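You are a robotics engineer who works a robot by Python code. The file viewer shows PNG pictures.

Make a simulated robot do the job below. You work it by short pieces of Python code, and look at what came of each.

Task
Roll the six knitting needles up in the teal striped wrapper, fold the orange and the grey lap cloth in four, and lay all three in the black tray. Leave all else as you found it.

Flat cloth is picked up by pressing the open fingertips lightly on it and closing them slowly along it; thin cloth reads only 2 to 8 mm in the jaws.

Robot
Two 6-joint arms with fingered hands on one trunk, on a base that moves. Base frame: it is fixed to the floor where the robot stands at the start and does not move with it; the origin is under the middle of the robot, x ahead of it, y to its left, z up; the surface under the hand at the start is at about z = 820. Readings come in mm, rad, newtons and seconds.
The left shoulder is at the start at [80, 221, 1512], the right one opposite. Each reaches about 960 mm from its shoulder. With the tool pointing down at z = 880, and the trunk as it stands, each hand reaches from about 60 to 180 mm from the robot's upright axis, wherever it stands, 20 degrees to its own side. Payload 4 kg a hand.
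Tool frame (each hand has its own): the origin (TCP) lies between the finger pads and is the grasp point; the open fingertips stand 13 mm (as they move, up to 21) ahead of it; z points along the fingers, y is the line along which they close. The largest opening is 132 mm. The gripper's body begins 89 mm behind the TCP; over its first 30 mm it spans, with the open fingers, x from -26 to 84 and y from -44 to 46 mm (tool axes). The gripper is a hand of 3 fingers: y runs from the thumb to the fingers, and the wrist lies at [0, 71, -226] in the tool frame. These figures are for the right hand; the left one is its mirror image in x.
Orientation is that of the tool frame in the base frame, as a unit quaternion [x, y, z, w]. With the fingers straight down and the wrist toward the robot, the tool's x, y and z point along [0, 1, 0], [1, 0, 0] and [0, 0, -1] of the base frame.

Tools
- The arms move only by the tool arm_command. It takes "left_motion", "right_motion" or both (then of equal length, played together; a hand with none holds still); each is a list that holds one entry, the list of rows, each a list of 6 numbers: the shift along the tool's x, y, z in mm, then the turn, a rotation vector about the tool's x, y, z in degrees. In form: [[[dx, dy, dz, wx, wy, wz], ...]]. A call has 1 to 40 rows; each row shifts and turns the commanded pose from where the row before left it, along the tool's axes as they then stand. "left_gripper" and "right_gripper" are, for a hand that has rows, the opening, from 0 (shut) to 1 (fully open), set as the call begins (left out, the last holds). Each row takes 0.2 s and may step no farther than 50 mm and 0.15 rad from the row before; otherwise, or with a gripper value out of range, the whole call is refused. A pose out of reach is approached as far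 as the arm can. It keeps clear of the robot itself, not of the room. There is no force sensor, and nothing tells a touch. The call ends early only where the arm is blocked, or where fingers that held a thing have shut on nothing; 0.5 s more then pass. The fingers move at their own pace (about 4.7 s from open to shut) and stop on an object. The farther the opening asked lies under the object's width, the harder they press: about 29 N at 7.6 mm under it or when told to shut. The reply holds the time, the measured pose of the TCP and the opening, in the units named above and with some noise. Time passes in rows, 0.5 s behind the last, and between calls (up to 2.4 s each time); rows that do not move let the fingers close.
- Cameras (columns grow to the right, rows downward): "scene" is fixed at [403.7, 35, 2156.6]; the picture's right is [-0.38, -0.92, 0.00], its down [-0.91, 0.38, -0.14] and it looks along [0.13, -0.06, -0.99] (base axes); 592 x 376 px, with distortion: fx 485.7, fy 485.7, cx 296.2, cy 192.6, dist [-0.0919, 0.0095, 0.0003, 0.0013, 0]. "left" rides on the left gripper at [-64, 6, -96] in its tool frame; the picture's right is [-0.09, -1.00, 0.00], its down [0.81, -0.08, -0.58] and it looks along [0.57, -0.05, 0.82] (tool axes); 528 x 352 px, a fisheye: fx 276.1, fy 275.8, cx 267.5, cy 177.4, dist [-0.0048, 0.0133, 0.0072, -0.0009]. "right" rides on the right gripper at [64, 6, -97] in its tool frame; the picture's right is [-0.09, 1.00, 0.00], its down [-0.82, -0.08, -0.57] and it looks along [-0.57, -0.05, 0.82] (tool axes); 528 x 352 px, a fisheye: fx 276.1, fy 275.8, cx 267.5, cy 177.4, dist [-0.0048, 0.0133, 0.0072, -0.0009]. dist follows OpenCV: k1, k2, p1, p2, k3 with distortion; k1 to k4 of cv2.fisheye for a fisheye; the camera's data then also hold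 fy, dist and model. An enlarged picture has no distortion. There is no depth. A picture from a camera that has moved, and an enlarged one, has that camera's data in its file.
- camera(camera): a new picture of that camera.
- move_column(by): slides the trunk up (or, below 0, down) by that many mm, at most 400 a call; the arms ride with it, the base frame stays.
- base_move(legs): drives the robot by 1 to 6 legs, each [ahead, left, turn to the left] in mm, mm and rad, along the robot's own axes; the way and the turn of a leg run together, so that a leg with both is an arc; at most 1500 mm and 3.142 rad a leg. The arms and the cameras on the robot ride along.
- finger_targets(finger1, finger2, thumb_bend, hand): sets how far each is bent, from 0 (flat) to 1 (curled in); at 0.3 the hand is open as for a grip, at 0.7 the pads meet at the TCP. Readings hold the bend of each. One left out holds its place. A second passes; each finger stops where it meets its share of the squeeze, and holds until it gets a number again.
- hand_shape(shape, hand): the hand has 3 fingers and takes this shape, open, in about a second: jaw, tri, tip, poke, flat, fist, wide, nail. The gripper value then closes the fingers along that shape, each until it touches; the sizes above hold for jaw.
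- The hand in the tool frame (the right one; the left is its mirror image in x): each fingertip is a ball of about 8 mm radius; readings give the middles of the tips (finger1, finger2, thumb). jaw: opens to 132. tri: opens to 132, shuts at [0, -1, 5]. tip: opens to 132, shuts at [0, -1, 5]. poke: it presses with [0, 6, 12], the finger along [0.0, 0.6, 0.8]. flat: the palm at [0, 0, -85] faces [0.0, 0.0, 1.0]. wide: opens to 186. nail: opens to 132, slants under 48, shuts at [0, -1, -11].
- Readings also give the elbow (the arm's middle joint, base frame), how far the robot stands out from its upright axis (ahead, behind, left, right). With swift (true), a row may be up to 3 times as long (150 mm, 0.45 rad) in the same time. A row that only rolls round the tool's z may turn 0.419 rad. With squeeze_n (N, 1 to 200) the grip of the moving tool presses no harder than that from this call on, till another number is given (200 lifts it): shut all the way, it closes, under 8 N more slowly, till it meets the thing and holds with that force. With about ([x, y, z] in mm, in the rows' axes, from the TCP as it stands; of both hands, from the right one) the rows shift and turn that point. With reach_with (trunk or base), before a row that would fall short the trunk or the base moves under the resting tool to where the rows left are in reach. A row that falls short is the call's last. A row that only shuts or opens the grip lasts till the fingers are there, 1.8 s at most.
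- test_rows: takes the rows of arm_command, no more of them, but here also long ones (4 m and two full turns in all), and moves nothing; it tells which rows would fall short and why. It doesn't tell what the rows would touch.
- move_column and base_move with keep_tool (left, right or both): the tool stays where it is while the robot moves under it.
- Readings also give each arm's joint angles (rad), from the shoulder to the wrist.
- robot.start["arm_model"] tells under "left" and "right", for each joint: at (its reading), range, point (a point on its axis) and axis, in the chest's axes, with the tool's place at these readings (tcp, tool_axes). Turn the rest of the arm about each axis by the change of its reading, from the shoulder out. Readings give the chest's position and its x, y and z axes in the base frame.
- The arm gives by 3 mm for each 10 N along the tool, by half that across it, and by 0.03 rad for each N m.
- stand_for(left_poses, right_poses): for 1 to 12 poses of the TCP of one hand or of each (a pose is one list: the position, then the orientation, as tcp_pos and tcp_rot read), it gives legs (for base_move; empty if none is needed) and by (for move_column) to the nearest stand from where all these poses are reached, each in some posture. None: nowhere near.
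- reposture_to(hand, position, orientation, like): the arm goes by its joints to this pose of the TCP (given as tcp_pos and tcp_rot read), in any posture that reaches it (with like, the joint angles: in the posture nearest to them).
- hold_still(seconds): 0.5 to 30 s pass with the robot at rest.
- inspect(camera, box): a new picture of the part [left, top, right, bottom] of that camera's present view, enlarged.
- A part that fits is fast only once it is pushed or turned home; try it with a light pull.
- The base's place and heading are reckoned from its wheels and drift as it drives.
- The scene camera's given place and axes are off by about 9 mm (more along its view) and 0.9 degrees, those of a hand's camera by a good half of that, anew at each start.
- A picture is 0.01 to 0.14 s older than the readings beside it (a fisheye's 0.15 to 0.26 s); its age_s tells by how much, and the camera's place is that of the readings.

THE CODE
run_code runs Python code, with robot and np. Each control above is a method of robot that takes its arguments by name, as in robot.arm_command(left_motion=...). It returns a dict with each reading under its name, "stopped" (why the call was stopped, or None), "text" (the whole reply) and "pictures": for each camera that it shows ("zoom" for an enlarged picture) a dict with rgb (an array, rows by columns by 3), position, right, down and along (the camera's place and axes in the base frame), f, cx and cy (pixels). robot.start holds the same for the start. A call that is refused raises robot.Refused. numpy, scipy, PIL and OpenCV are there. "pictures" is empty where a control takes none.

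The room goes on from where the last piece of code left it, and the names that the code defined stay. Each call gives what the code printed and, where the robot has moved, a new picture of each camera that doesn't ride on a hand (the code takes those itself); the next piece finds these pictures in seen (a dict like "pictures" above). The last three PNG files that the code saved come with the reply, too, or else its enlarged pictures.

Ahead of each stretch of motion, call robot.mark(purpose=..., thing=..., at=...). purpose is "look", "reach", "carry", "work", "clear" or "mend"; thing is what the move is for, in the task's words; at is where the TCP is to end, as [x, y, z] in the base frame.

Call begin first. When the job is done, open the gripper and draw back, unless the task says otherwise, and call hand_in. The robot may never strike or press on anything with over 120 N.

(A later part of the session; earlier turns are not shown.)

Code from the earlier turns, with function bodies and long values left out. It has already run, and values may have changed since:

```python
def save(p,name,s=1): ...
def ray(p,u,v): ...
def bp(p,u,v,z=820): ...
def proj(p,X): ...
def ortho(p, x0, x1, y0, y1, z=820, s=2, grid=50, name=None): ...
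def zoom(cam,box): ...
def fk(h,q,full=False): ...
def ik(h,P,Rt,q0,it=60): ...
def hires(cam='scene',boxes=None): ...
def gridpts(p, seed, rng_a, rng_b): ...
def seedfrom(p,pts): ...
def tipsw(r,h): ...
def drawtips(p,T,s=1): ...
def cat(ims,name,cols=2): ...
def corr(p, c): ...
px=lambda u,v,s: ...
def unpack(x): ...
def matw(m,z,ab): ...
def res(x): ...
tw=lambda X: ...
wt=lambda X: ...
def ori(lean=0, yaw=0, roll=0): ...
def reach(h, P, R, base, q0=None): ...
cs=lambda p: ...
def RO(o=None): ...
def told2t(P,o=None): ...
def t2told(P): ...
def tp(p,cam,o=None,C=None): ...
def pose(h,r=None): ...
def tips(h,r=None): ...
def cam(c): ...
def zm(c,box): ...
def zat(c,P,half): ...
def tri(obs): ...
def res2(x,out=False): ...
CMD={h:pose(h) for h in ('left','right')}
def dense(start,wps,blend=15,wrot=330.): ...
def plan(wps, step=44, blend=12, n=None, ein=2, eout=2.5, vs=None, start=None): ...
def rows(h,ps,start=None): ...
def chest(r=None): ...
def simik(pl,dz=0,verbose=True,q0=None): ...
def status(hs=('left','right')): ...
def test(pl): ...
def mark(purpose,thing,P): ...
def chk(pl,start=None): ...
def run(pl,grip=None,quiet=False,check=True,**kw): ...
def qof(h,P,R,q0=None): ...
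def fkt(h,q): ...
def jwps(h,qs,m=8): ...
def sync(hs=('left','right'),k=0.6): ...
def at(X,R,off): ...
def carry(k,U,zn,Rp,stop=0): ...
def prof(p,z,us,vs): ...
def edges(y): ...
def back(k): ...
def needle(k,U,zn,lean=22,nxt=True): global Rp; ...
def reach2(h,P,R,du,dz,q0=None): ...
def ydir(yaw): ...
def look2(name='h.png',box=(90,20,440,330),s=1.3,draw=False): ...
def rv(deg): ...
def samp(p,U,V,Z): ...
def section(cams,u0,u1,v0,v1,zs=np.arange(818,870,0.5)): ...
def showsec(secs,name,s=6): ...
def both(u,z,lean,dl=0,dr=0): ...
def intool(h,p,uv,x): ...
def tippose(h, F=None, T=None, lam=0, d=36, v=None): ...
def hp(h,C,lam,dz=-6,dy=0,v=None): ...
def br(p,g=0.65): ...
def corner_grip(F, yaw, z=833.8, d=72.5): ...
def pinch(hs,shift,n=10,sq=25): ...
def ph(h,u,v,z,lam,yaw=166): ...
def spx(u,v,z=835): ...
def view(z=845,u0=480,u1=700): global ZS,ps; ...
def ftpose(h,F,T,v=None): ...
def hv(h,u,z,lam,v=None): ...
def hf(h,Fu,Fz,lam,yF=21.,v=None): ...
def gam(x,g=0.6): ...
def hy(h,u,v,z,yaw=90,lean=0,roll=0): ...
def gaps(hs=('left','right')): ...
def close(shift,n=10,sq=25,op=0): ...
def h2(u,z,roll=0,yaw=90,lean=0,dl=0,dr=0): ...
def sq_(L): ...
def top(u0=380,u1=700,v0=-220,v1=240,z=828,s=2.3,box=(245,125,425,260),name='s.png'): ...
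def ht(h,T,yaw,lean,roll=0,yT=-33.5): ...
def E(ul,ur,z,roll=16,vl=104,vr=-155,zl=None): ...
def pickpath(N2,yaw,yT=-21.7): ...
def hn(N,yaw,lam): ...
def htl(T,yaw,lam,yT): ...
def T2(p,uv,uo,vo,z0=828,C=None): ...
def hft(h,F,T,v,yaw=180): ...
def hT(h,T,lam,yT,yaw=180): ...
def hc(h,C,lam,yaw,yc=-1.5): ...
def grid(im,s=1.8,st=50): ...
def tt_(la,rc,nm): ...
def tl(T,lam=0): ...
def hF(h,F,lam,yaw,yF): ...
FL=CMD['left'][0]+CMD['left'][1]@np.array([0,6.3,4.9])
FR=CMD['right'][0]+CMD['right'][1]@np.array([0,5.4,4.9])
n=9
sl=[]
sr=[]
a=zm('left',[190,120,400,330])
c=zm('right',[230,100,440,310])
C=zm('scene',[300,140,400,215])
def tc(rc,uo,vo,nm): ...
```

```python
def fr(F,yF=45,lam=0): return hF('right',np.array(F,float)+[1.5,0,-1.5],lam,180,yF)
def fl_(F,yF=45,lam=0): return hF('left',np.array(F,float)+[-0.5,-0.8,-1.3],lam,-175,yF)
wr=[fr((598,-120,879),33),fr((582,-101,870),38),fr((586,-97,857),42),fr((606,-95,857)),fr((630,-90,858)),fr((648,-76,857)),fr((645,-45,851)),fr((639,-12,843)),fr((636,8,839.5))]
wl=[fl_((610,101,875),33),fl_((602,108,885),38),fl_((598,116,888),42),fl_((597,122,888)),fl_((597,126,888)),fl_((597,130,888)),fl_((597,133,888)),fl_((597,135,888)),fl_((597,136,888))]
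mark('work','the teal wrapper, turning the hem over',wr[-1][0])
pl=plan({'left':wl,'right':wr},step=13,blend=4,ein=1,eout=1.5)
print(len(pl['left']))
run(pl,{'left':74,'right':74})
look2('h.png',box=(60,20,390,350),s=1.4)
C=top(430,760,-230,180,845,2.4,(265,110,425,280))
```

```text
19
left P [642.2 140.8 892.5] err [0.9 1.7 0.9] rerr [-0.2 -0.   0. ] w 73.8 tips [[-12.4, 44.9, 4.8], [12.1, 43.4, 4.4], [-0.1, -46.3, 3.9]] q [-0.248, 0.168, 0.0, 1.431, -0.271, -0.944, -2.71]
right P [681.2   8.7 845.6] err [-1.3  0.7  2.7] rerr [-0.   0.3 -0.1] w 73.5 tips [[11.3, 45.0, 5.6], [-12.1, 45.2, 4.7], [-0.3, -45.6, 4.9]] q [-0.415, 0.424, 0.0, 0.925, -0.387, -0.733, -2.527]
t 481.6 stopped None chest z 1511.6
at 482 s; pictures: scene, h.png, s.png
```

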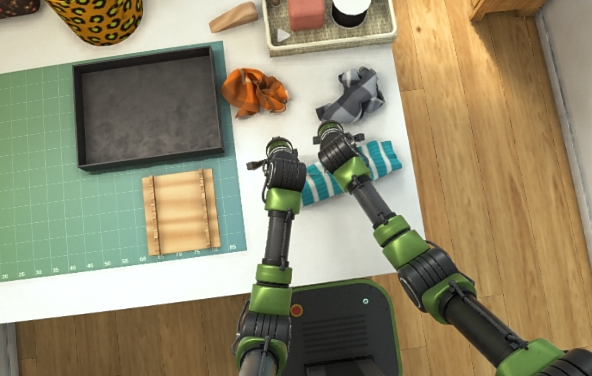

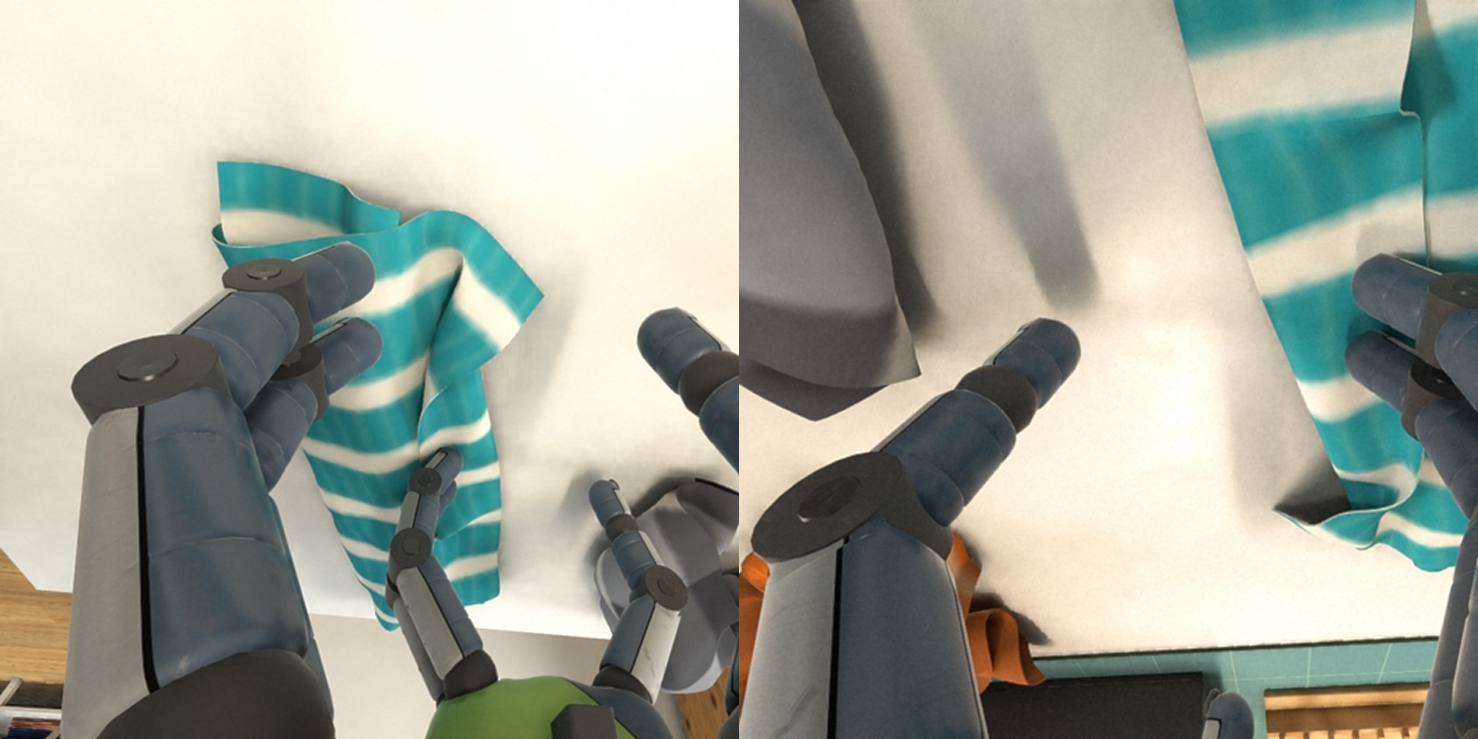

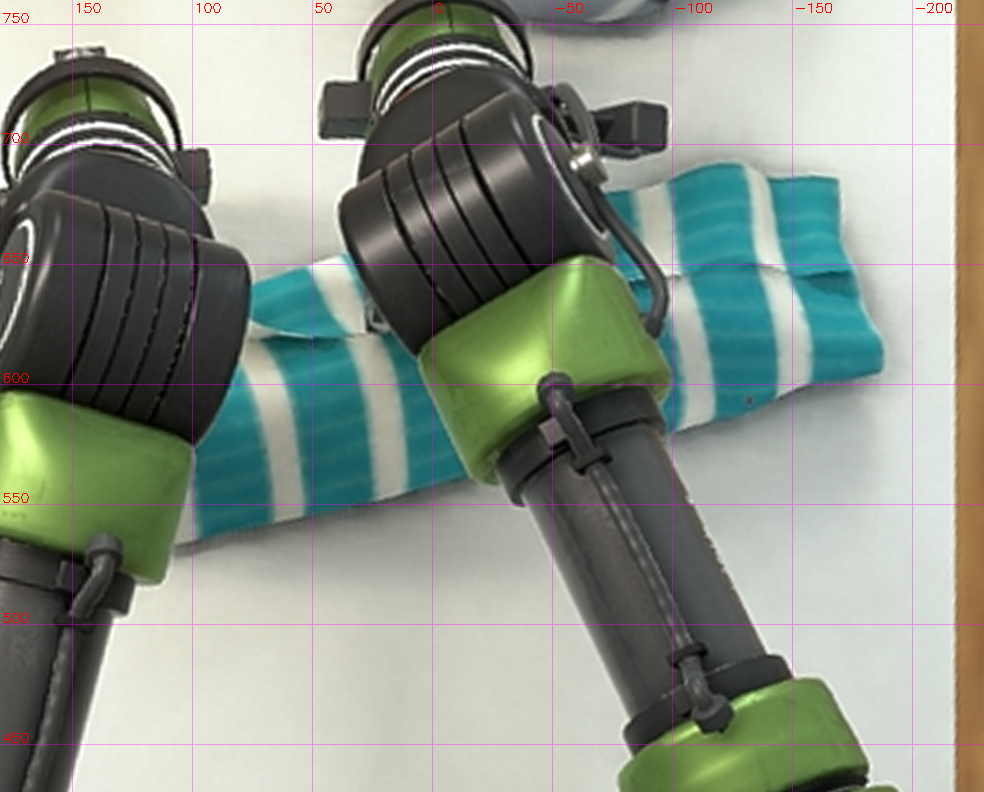

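```python
wr=[fr((636,6,856)),fr((628,-30,880)),fr((600,-100,892)),fr((590,-112,892))]
wl=[fl_((600,134,886)),fl_((610,128,876)),fl_((618,122,862)),fl_((620,120,856))]
mark('mend','the teal wrapper, turning the hem over',wl[-1][0])
pl=plan({'left':wl,'right':wr},step=26,blend=6,vs=[0.5,1,1,1])
print(len(pl['left']))
run(pl)
look2('h.png',box=(60,20,390,350),s=1.4)
C=top(430,760,-230,180,840,2.4,(265,110,425,280))
```

```text
9
left P [664.9 124.5 861.6] err [0.6 1.4 2. ] rerr [-0.1 -0.3  0. ] w 73.8 tips [[-12.4, 44.9, 4.8], [12.1, 43.4, 4.4], [-0.1, -46.3, 3.9]] q [-0.269, 0.255, 0.0, 1.222, -0.318, -0.829, -2.637]
right P [ 634.6 -111.7  897.8] err [-1.9  0.3  2.4] rerr [-0.   0.3 -0.1] w 73.5 tips [[11.3, 45.0, 5.6], [-12.1, 45.2, 4.7], [-0.3, -45.6, 4.9]] q [-0.201, 0.141, 0.0, 1.478, -0.152, -0.941, -2.902]
t 483.8 stopped None chest z 1511.6
at 484 s; pictures: scene, h.png, s.png
```

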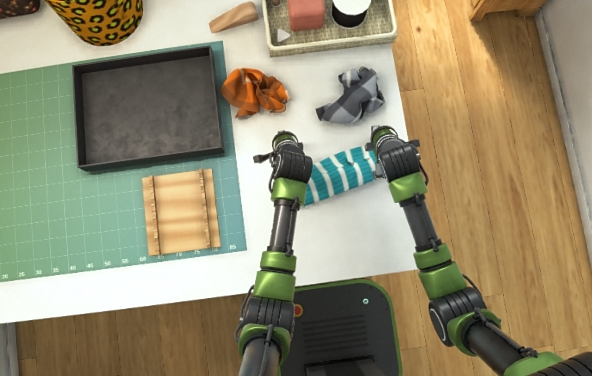

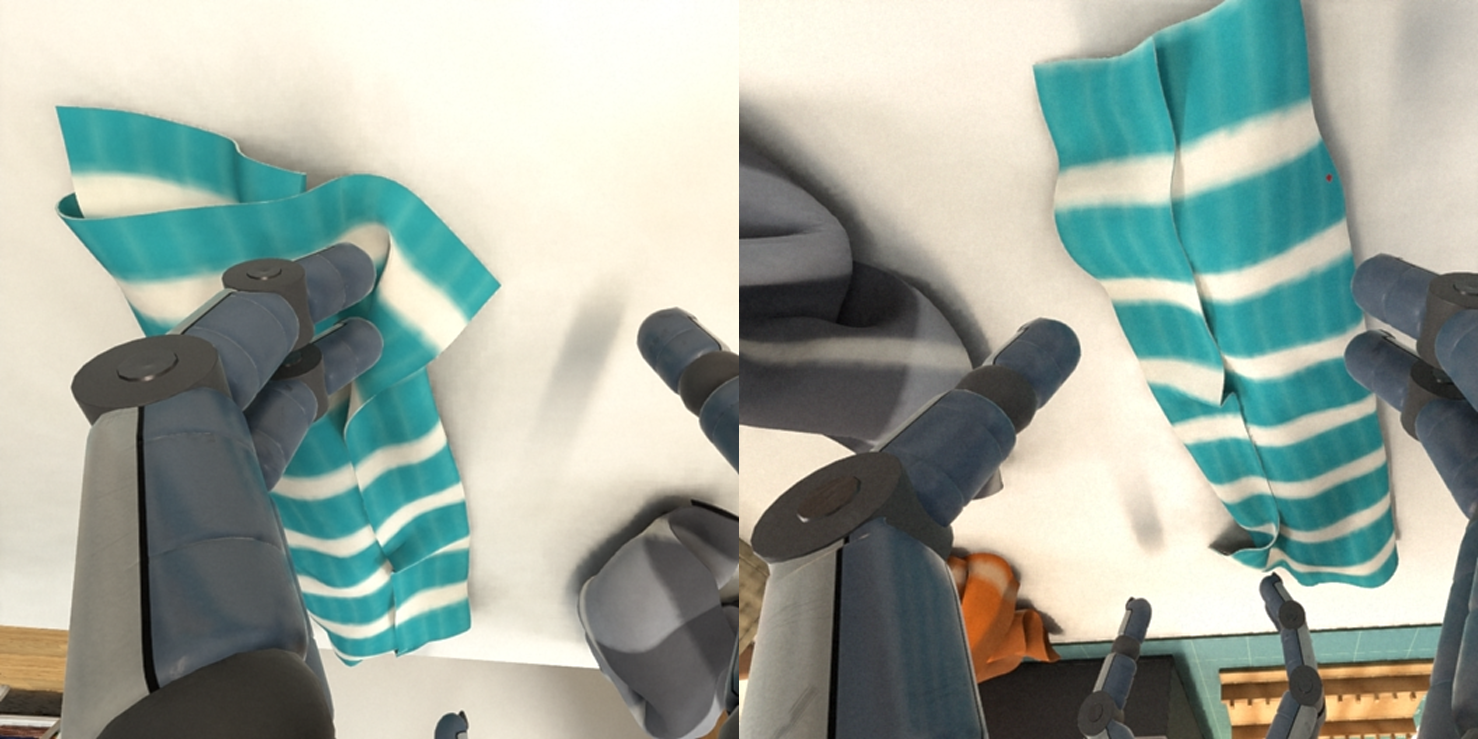

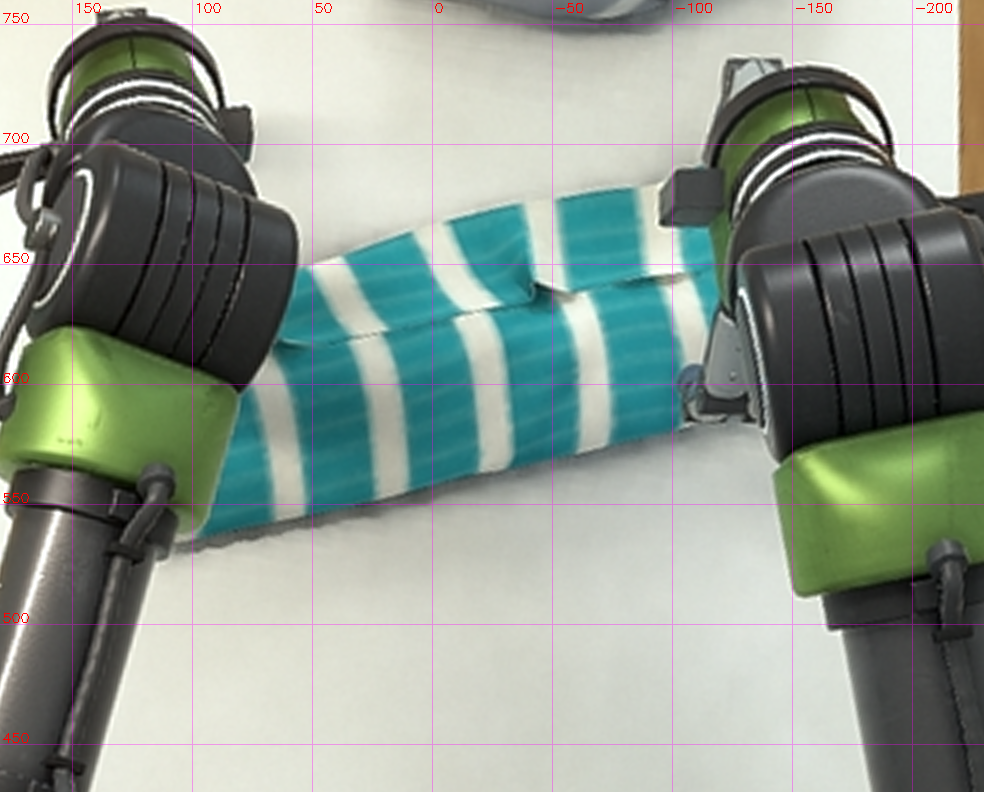

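```python
a=zm('left',[220,110,400,330]); c=zm('right',[190,150,370,310])
cat([grid(a['rgb'],1.7),grid(c['rgb'],1.7)],'z2.png',2)
print(a['position'],c['position'],tips('left'))
```

```text
[645.241 184.964 958.7  ] [ 626.359 -174.929  990.97 ] [[619.114 132.897 856.507]
 [622.744 108.623 856.972]
 [711.032 128.607 857.973]]
at 484 s; pictures: z2.png
```

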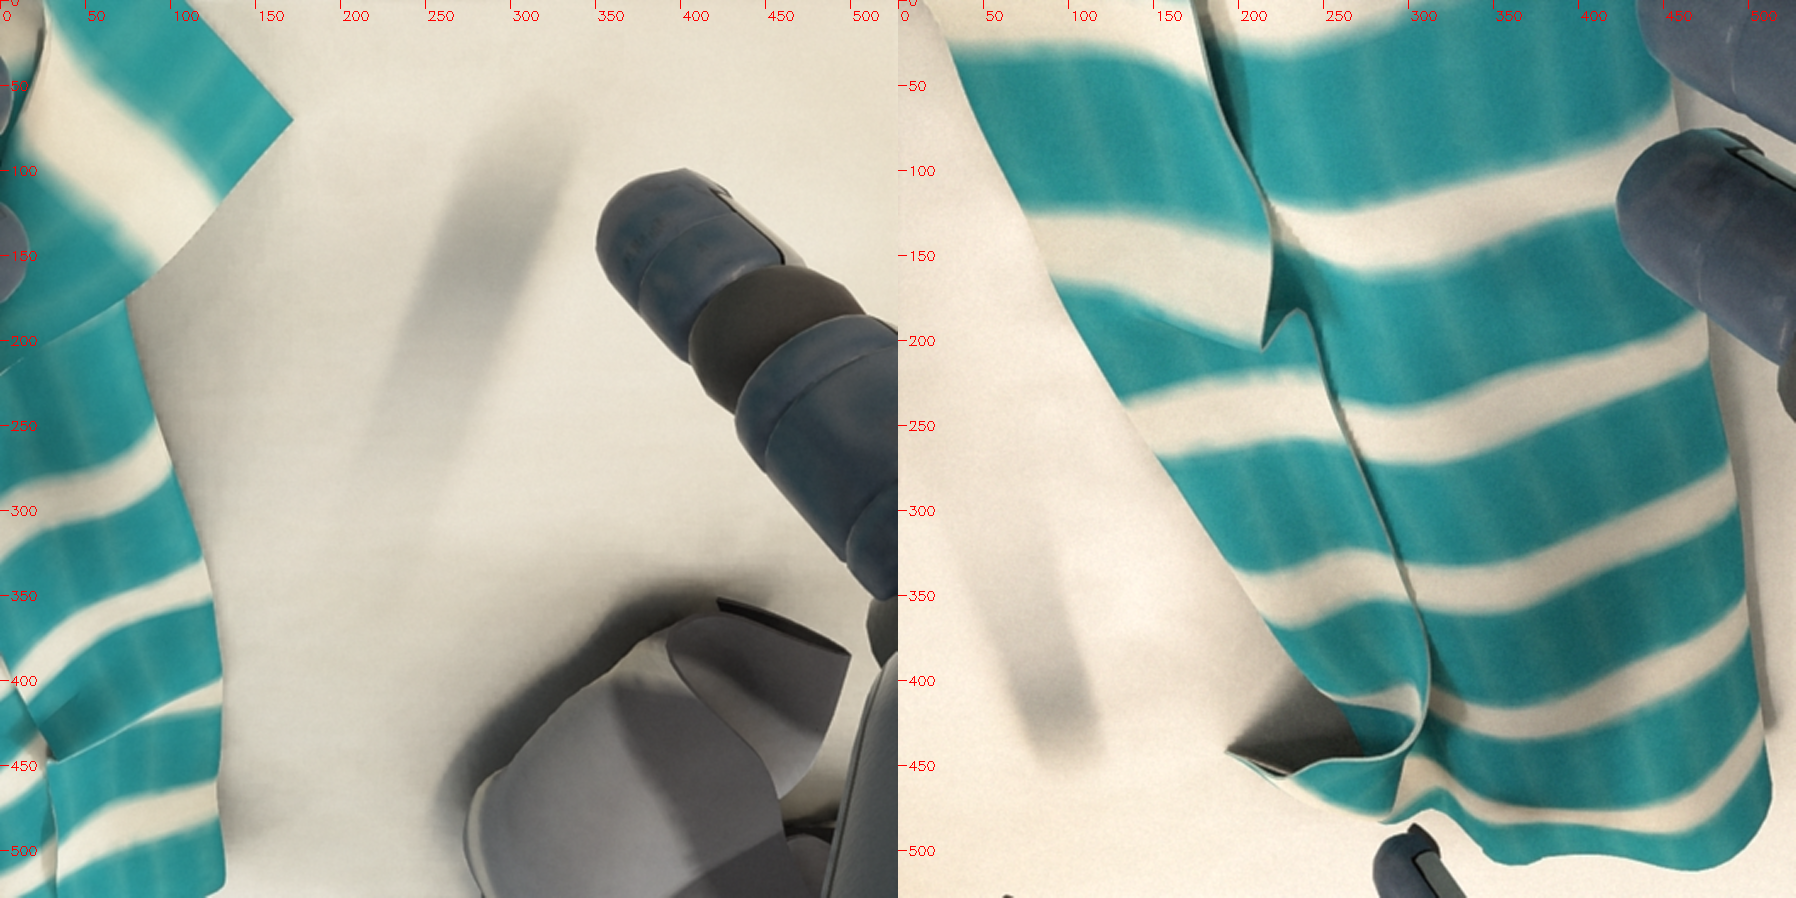

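```python
C=zm('scene',[300,130,400,215])
tt_((158,428),(1272,628),'crease s3 L'); tt_((172,472),(1232,576),'crease s3 R')
tt_((204,556),(1157,457),'crease s4 L'); tt_((212,602),(1120,403),'crease s4 R')
tt_((222,678),(1052,283),'crease s5 L'); tt_((222,708),(1028,213),'crease s5 R')
tt_((218,783),(950,48),'crease s6 L')
tt_((293,120),(1226,750),'corner')
tt_((60,763),(1264,348),'kink')
def tc(rc,uo,vo,nm):
    r=T2(c,((rc[0]-898)/1.7,rc[1]/1.7),uo,vo,840,C); print(nm,r[0].round(1),round(float(r[1][0]),1))
tc((1414,603),619,32,'hem edge s3 L'); tc((1388,555),621,17,'hem edge s3 R')
tc((1345,443),630,-15,'hem edge s4 L'); tc((1320,365),633,-29,'hem edge s4 R')
tc((1273,248),637,-58,'hem edge s5 R'); tc((1205,85),645,-90,'hem edge s6 L')
tc((1415,610),619,38,'floor s3 L'); tc((1398,560),621,22,'floor s3 R'); tc((1362,462),628,-10,'floor s4 L'); tc((1338,403),631,-25,'floor s4 R')
tc((1305,262),637,-56,'floor s5 L'); tc((1278,205),639,-70,'floor s5 R'); tc((1240,50),644,-98,'floor s6 L')
tc((1440,733),614,76,'floor s2 L'); tc((1430,690),615,62,'floor s2 R')
print('top'); tc((1560,730),580,70,'s2 L'); tc((1540,603),590,28,'s3 L'); tc((1500,445),600,-17,'s4 L'); tc((1460,255),610,-61,'s5 L')
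```

```text
crease s3 L [648.3  54.1 829.7] 1.0
crease s3 R [654.   39.2 826.8] 0.3
crease s4 L [665.3   7.2 821.5] 0.7
crease s4 R [669.8  -8.9 821.9] 0.9
crease s5 L [677.1 -39.9 822. ] 0.9
crease s5 R [678.9 -54.9 821.1] 0.3
crease s6 L [683.4 -89.2 823.7] 0.5
corner [664.  117.1 819.7] 0.9
kink [639.4 -41.8 845.5] 0.1
hem edge s3 L [617.5  32.  841.8] 0.4
hem edge s3 R [621.4  17.2 841.3] 0.2
hem edge s4 L [628.4 -14.9 842.2] 0.4
hem edge s4 R [631.7 -29.5 837.6] 0.6
hem edge s5 R [636.6 -58.  840.4] 0.1
hem edge s6 L [643.5 -89.6 842.7] 0.3
floor s3 L [617.4  37.7 839.3] 0.6
floor s3 R [620.1  21.8 839.2] 0.4
floor s4 L [625.8 -10.  842.4] 0.6
floor s4 R [629.  -24.9 842.3] 0.5
floor s5 L [632.9 -56.1 842.6] 1.3
floor s5 R [635.6 -69.5 845.2] 0.9
floor s6 L [638.6 -97.1 847.8] 1.4
floor s2 L [613.   76.1 842.9] 0.2
floor s2 R [614.6  62.1 841.5] 0.0
top
s2 L [585.5  71.8 845.8] 2.3
s3 L [592.1  29.2 845.2] 1.1
s4 L [600.8 -15.9 845.6] 0.6
s5 L [608.4 -59.8 848. ] 0.1
at 484 s; pictures: 922_zoom.png
```

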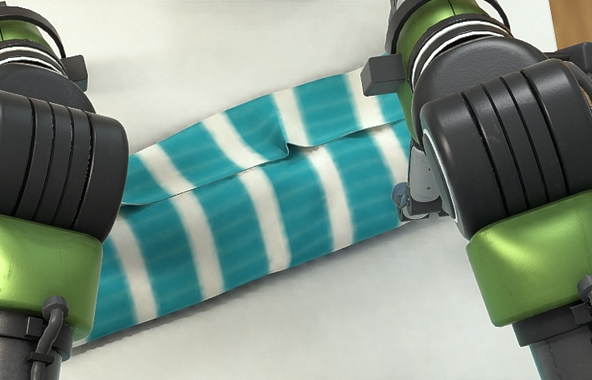

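```python
def fl2(F,yaw=-186,lam=-3): return hF('left',np.array(F,float)+[-0.5,-0.8,-1.5],lam,yaw,45)
wl=[fl2((624,114,843),-180),fl2((627,104,837),-183),fl2((633,75,835)),fl2((642,45,834.5)),fl2((654,15,834)),fl2((662,-12,834))]
PR,RR=CMD['right']
wr=[(PR+np.array([4,-9,0])*k,RR) for k in (1,2,3,4,5,5.5)]
mark('work','the teal wrapper, turning the hem over',wl[-1][0])
pl=plan({'left':wl,'right':wr},step=12,blend=4,ein=1,eout=1.5)
print(len(pl['left']))
run(pl)
look2('h.png',box=(60,0,410,350),s=1.4)
C=top(430,760,-230,180,840,2.4,(265,110,425,280))
```

```text
16
right hand would fall short row 14 (row 14: joint 6 at its end (1 is at the shoulder); short by 4.0 mm and 0.017 rad; no clear posture reaches the last pose from here; it does with the base 100.0 mm ahead and 0.0 to the left; it does with the tool turned by [-0.07, -0.244, 0.0] rad about the base axes; with reach_with the robot looks for a place from which the rows are in reach)
Traceback (most recent call last):
  File "code183", line 8, in <module>
    run(pl)
    ~~~^^^^
  File "code16", line 11, in run
    if check and not chk(pl): raise RuntimeError('would fall short')
                              ^^^^^^^^^^^^^^^^^^^^^^^^^^^^^^^^^^^^^^
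RuntimeError: would fall short
at 484 s; pictures: scene
```

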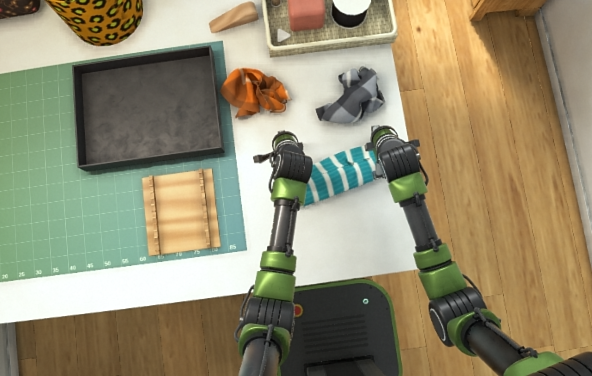

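```python
wr=[(PR+np.array([4,-5,0])*k,RR) for k in (1,2,3,4,5,5.5)]
pl=plan({'left':wl,'right':wr},step=12,blend=4,ein=1,eout=1.5)
print(len(pl['left']))
run(pl)
look2('h.png',box=(60,0,410,350),s=1.4)
C=top(430,760,-230,180,840,2.4,(265,110,425,280))
```

```text
16
left P [706.7 -16.5 841.8] err [0.8 1.  2.1] rerr [ 0.2 -0.1  0.1] w 73.8 tips [[-12.4, 44.9, 4.8], [12.5, 46.1, 4.7], [-0.1, -46.3, 3.9]] q [-0.478, 0.576, 0.0, 0.646, -0.508, -0.564, -2.416]
right P [ 657.  -139.1  896.9] err [-1.5  0.4  1.5] rerr [ 0.1  0.3 -0.1] w 73.5 tips [[11.3, 45.0, 5.6], [-12.1, 45.2, 4.7], [-0.3, -45.6, 4.9]] q [-0.133, 0.19, 0.0, 1.414, -0.101, -0.916, -2.983]
t 488.2 stopped None chest z 1511.6
at 489 s; pictures: scene, h.png, s.png
```

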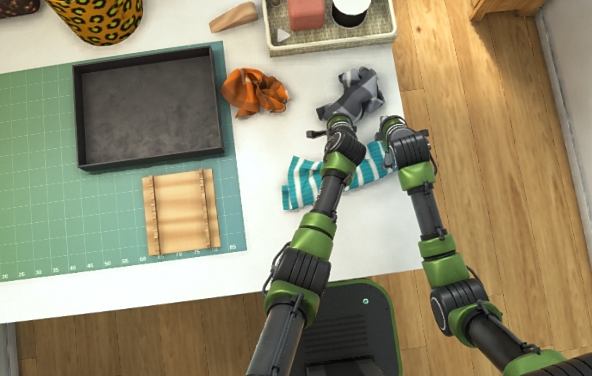

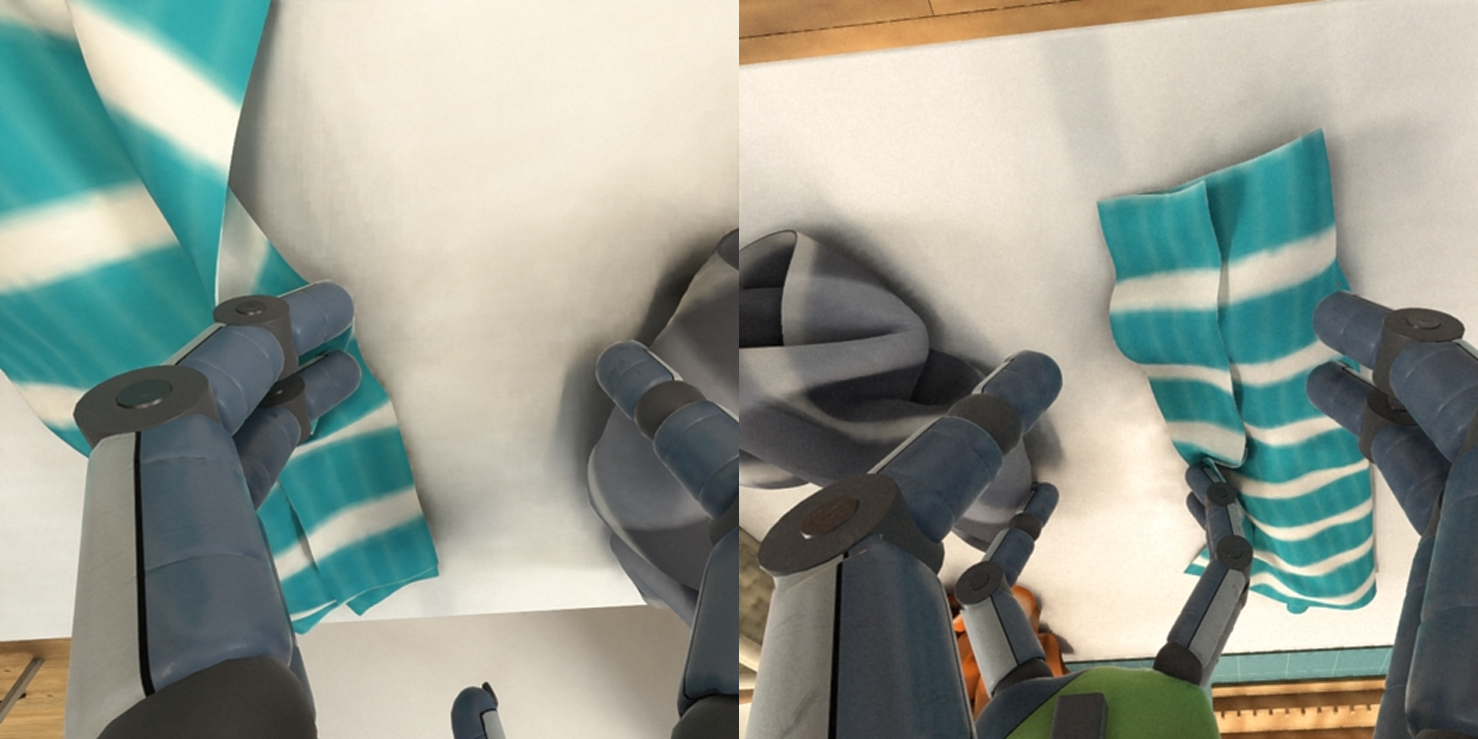

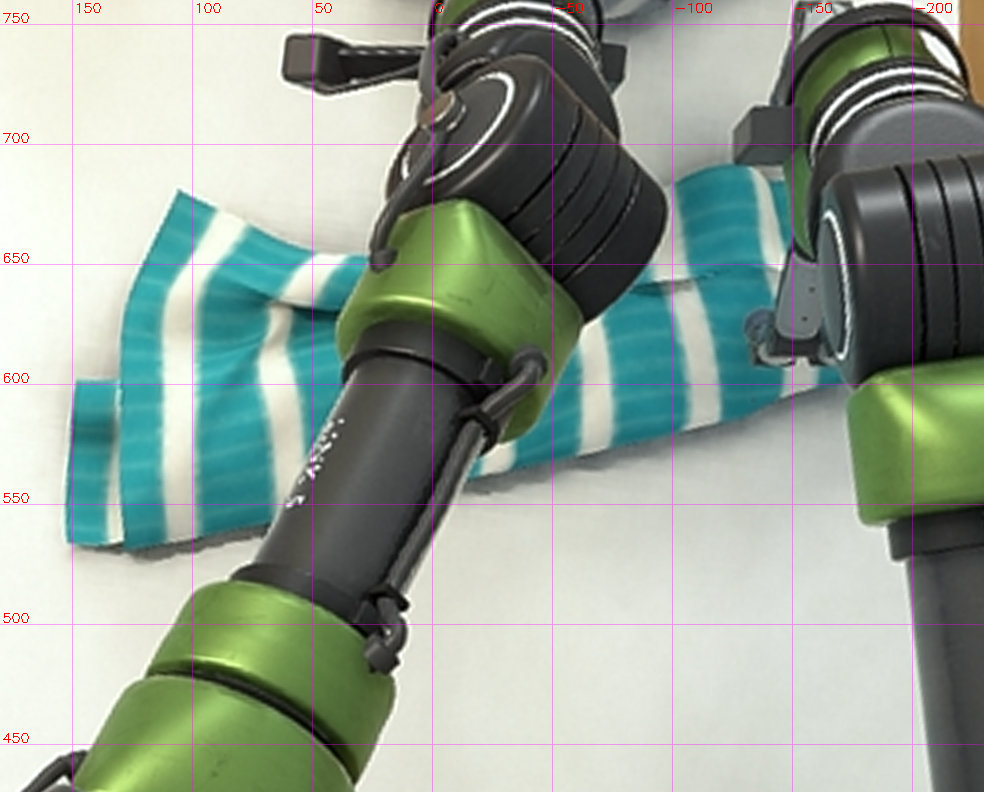

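```python
def tr(T,lam=12,yaw=177,yT=-58): return hT('right',np.array(T,float)+[1.8,-0.3,-2.3],lam,yT,yaw)
PL,RL=CMD['left']
wl=[(PL+[-2,4,26],RL),hy('left',660,70,897,180,0),hy('left',612,170,900,172,0),hy('left',600,200,898,170,0),hy('left',598,203,895,170,0)]
PR,RR=CMD['right']
wr=[(PR+[-8,3,2],RR),hy('right',620,-60,900,178,5),tr((626,45,888)),tr((622,78,872)),tr((624,76,850))]
mark('mend','the teal wrapper, turning the hem over',wr[-1][0])
pl=plan({'left':wl,'right':wr},step=34,blend=7,vs=[0.6,1,1,0.8,0.5])
print(len(pl['left']))
run(pl,{'left':90,'right':100})
look2('h.png',box=(60,0,410,350),s=1.4)
C=top(430,760,-230,180,835,2.4,(265,110,425,280)); print(tips('right'))
```

```text
13
left P [597.7 204.5 896. ] err [-0.3  1.5  1. ] rerr [ 0.1 -0.5 -0.1] w 89.7 tips [[-11.9, 53.4, 5.3], [12.1, 52.6, 4.1], [-0.7, -54.2, 3.4]] q [-0.136, 0.014, 0.0, 1.623, -0.25, -0.969, -2.752]
right P [568.8  79.1 866.6] err [-1.2  0.5  2.9] rerr [ 0.1 -0.1  0.1] w 100.8 tips [[12.1, 57.8, 5.7], [-12.6, 58.1, 4.9], [0.3, -59.5, 4.0]] q [-0.6, 0.316, 0.0, 1.178, -0.319, -1.11, -2.412]
t 492.4 stopped None chest z 1511.6
[[510.508  70.013 872.965]
 [511.65   94.685 873.85 ]
 [626.077  75.914 850.373]]
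at 492 s; pictures: scene, h.png, s.png
```

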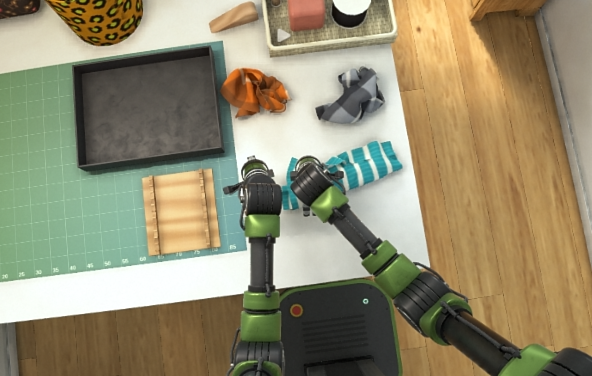

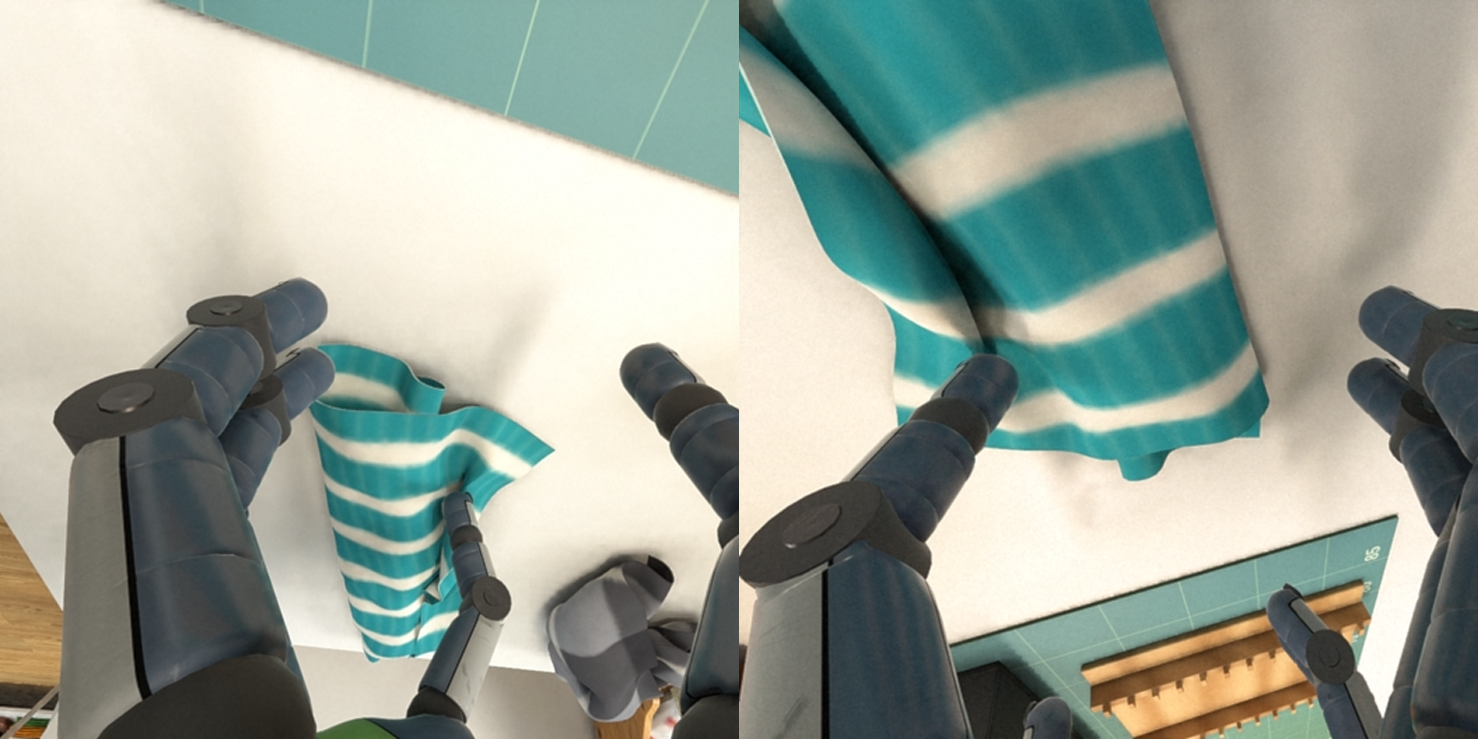

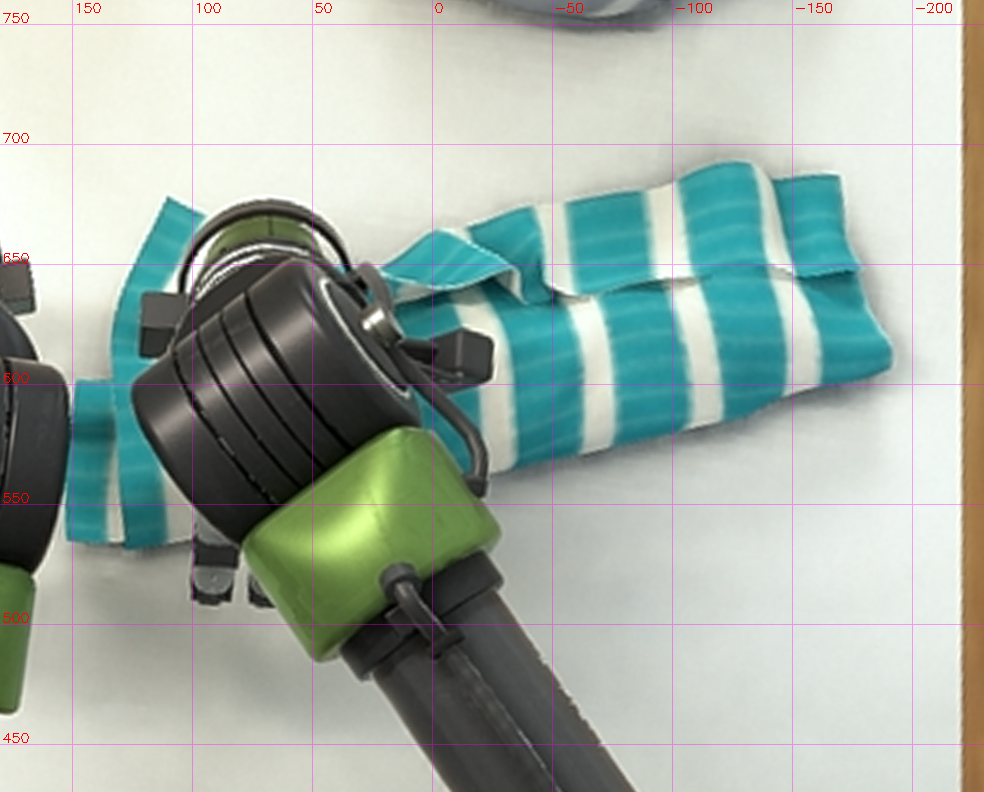

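```python
wr=[tr((626,62,840)),tr((634,30,838)),tr((646,0,837)),tr((659,-40,836.5)),tr((662,-58,836.5))]
mark('work','the teal wrapper, turning the hem over',tr((690,-180,838))[0])
pl=plan({'right':wr},step=14,blend=4,ein=1,eout=1.2)
print(len(pl['right']))
run(pl)
look2('h.png',box=(60,0,410,350),s=1.4)
C=top(430,760,-230,180,835,2.4,(265,110,425,280)); print(tips('right'))
```

```text
12
right P [606.8 -55.5 852.6] err [-1.2 -0.1  2.4] rerr [ 0.1 -0.1  0.1] w 100.8 tips [[12.1, 57.8, 5.7], [-12.6, 58.1, 4.9], [0.3, -59.5, 4.0]] q [-0.312, 0.251, 0.0, 1.23, -0.19, -1.025, -2.726]
t 495.3 stopped None chest z 1511.6
[[548.505 -64.628 858.965]
 [549.648 -39.956 859.85 ]
 [664.075 -58.726 836.373]]
at 496 s; pictures: scene, h.png, s.png
```

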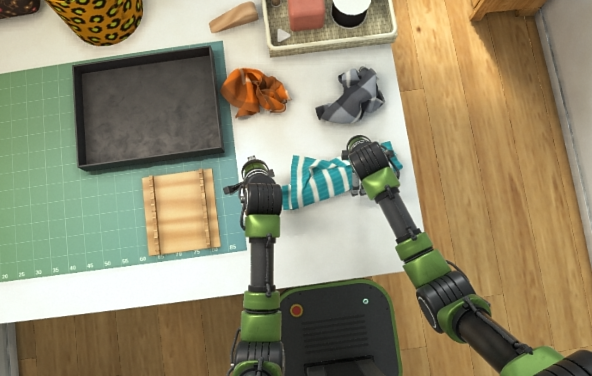

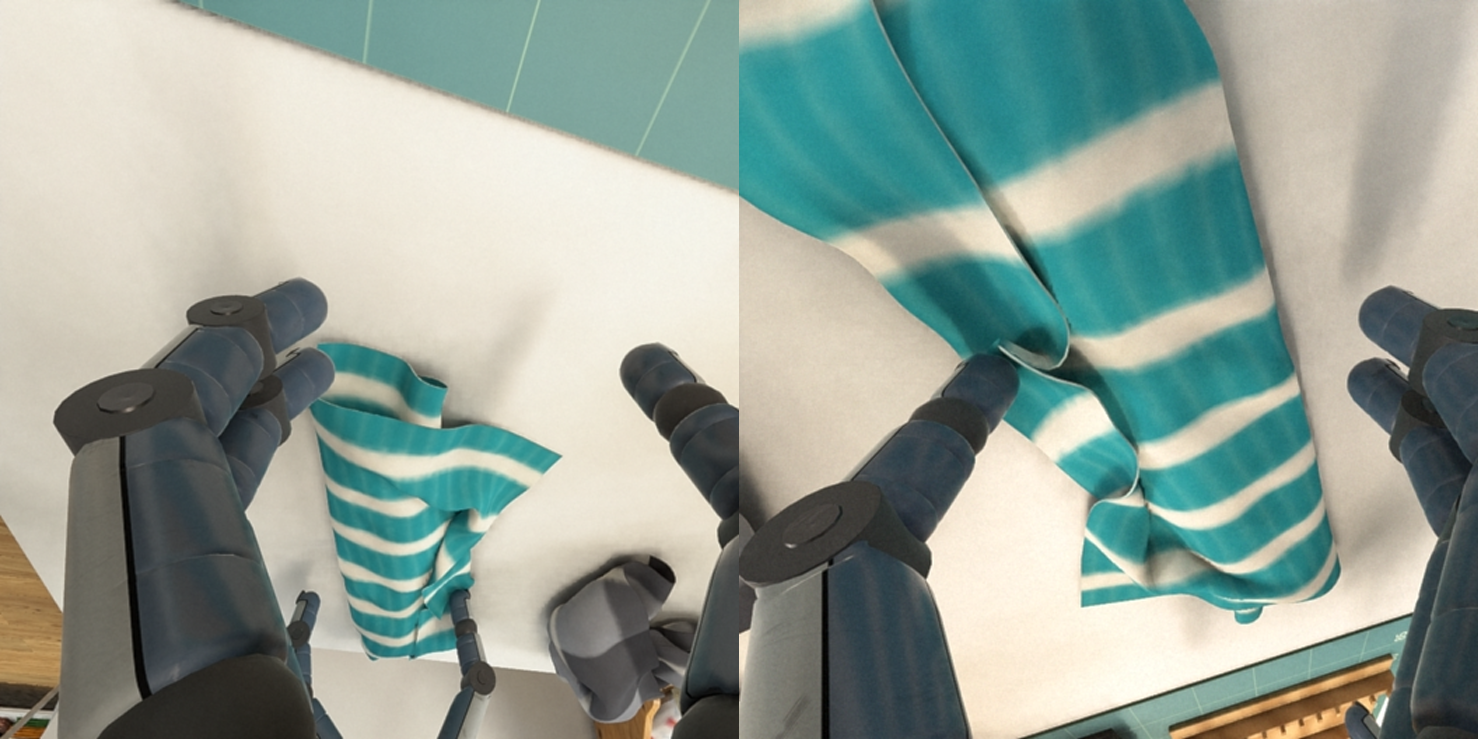

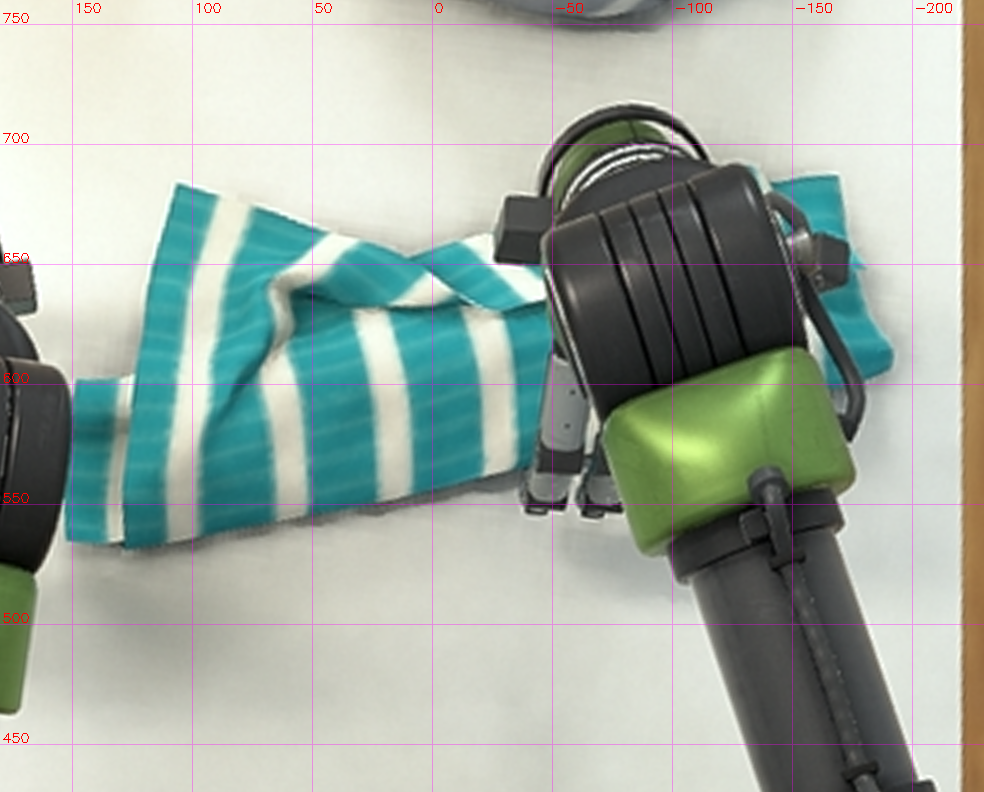

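```python
wr=[tr((668,-58,858)),tr((664,-90,884)),tr((660,-122,892),10,176),tr((660,-128,892),10,176)]
wl=[hy('left',605,185,898,170,0),hy('left',630,100,900,170,0),hy('left',645,30,895,170,0),hy('left',648,14,886,170,0)]
mark('mend','the teal wrapper, edge of the hem',wl[-1][0]-[0,0,36])
pl=plan({'left':wl,'right':wr},step=32,blend=7,vs=[0.6,1,1,0.7])
print(len(pl['left']))
run(pl,{'left':32,'right':100})
a=zm('left',[170,100,370,300]); c=zm('right',[130,130,310,310])
cat([grid(a['rgb'],1.7),grid(c['rgb'],1.7)],'z2.png',2)
C=top(430,760,-230,180,840,2.4,(265,110,425,280)); print(tips('left'),a['position'],c['position'])
```

```text
10
left P [648.4  15.5 888.1] err [0.4 1.5 2.1] rerr [-0.2 -0.3  0. ] w 31.2 tips [[-12.1, 23.6, 5.4], [12.5, 23.9, 5.0], [0.2, -24.6, 4.2]] q [-0.501, 0.332, 0.0, 1.19, -0.506, -1.0, -2.292]
right P [ 604.5 -124.8  905.9] err [-1.  -0.5  2.2] rerr [0.1 0.5 0.1] w 100.8 tips [[12.1, 57.8, 5.7], [-12.6, 58.1, 4.9], [0.3, -59.5, 4.0]] q [-0.171, 0.162, 0.0, 1.503, -0.122, -1.159, -2.89]
t 499.2 stopped None chest z 1511.6
[[623.072  23.309 882.546]
 [627.065  -0.965 883.044]
 [672.672  19.607 884.01 ]] [623.369  74.274 985.208] [ 608.196 -188.605  998.836]
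at 499 s; pictures: scene, z2.png, s.png
```

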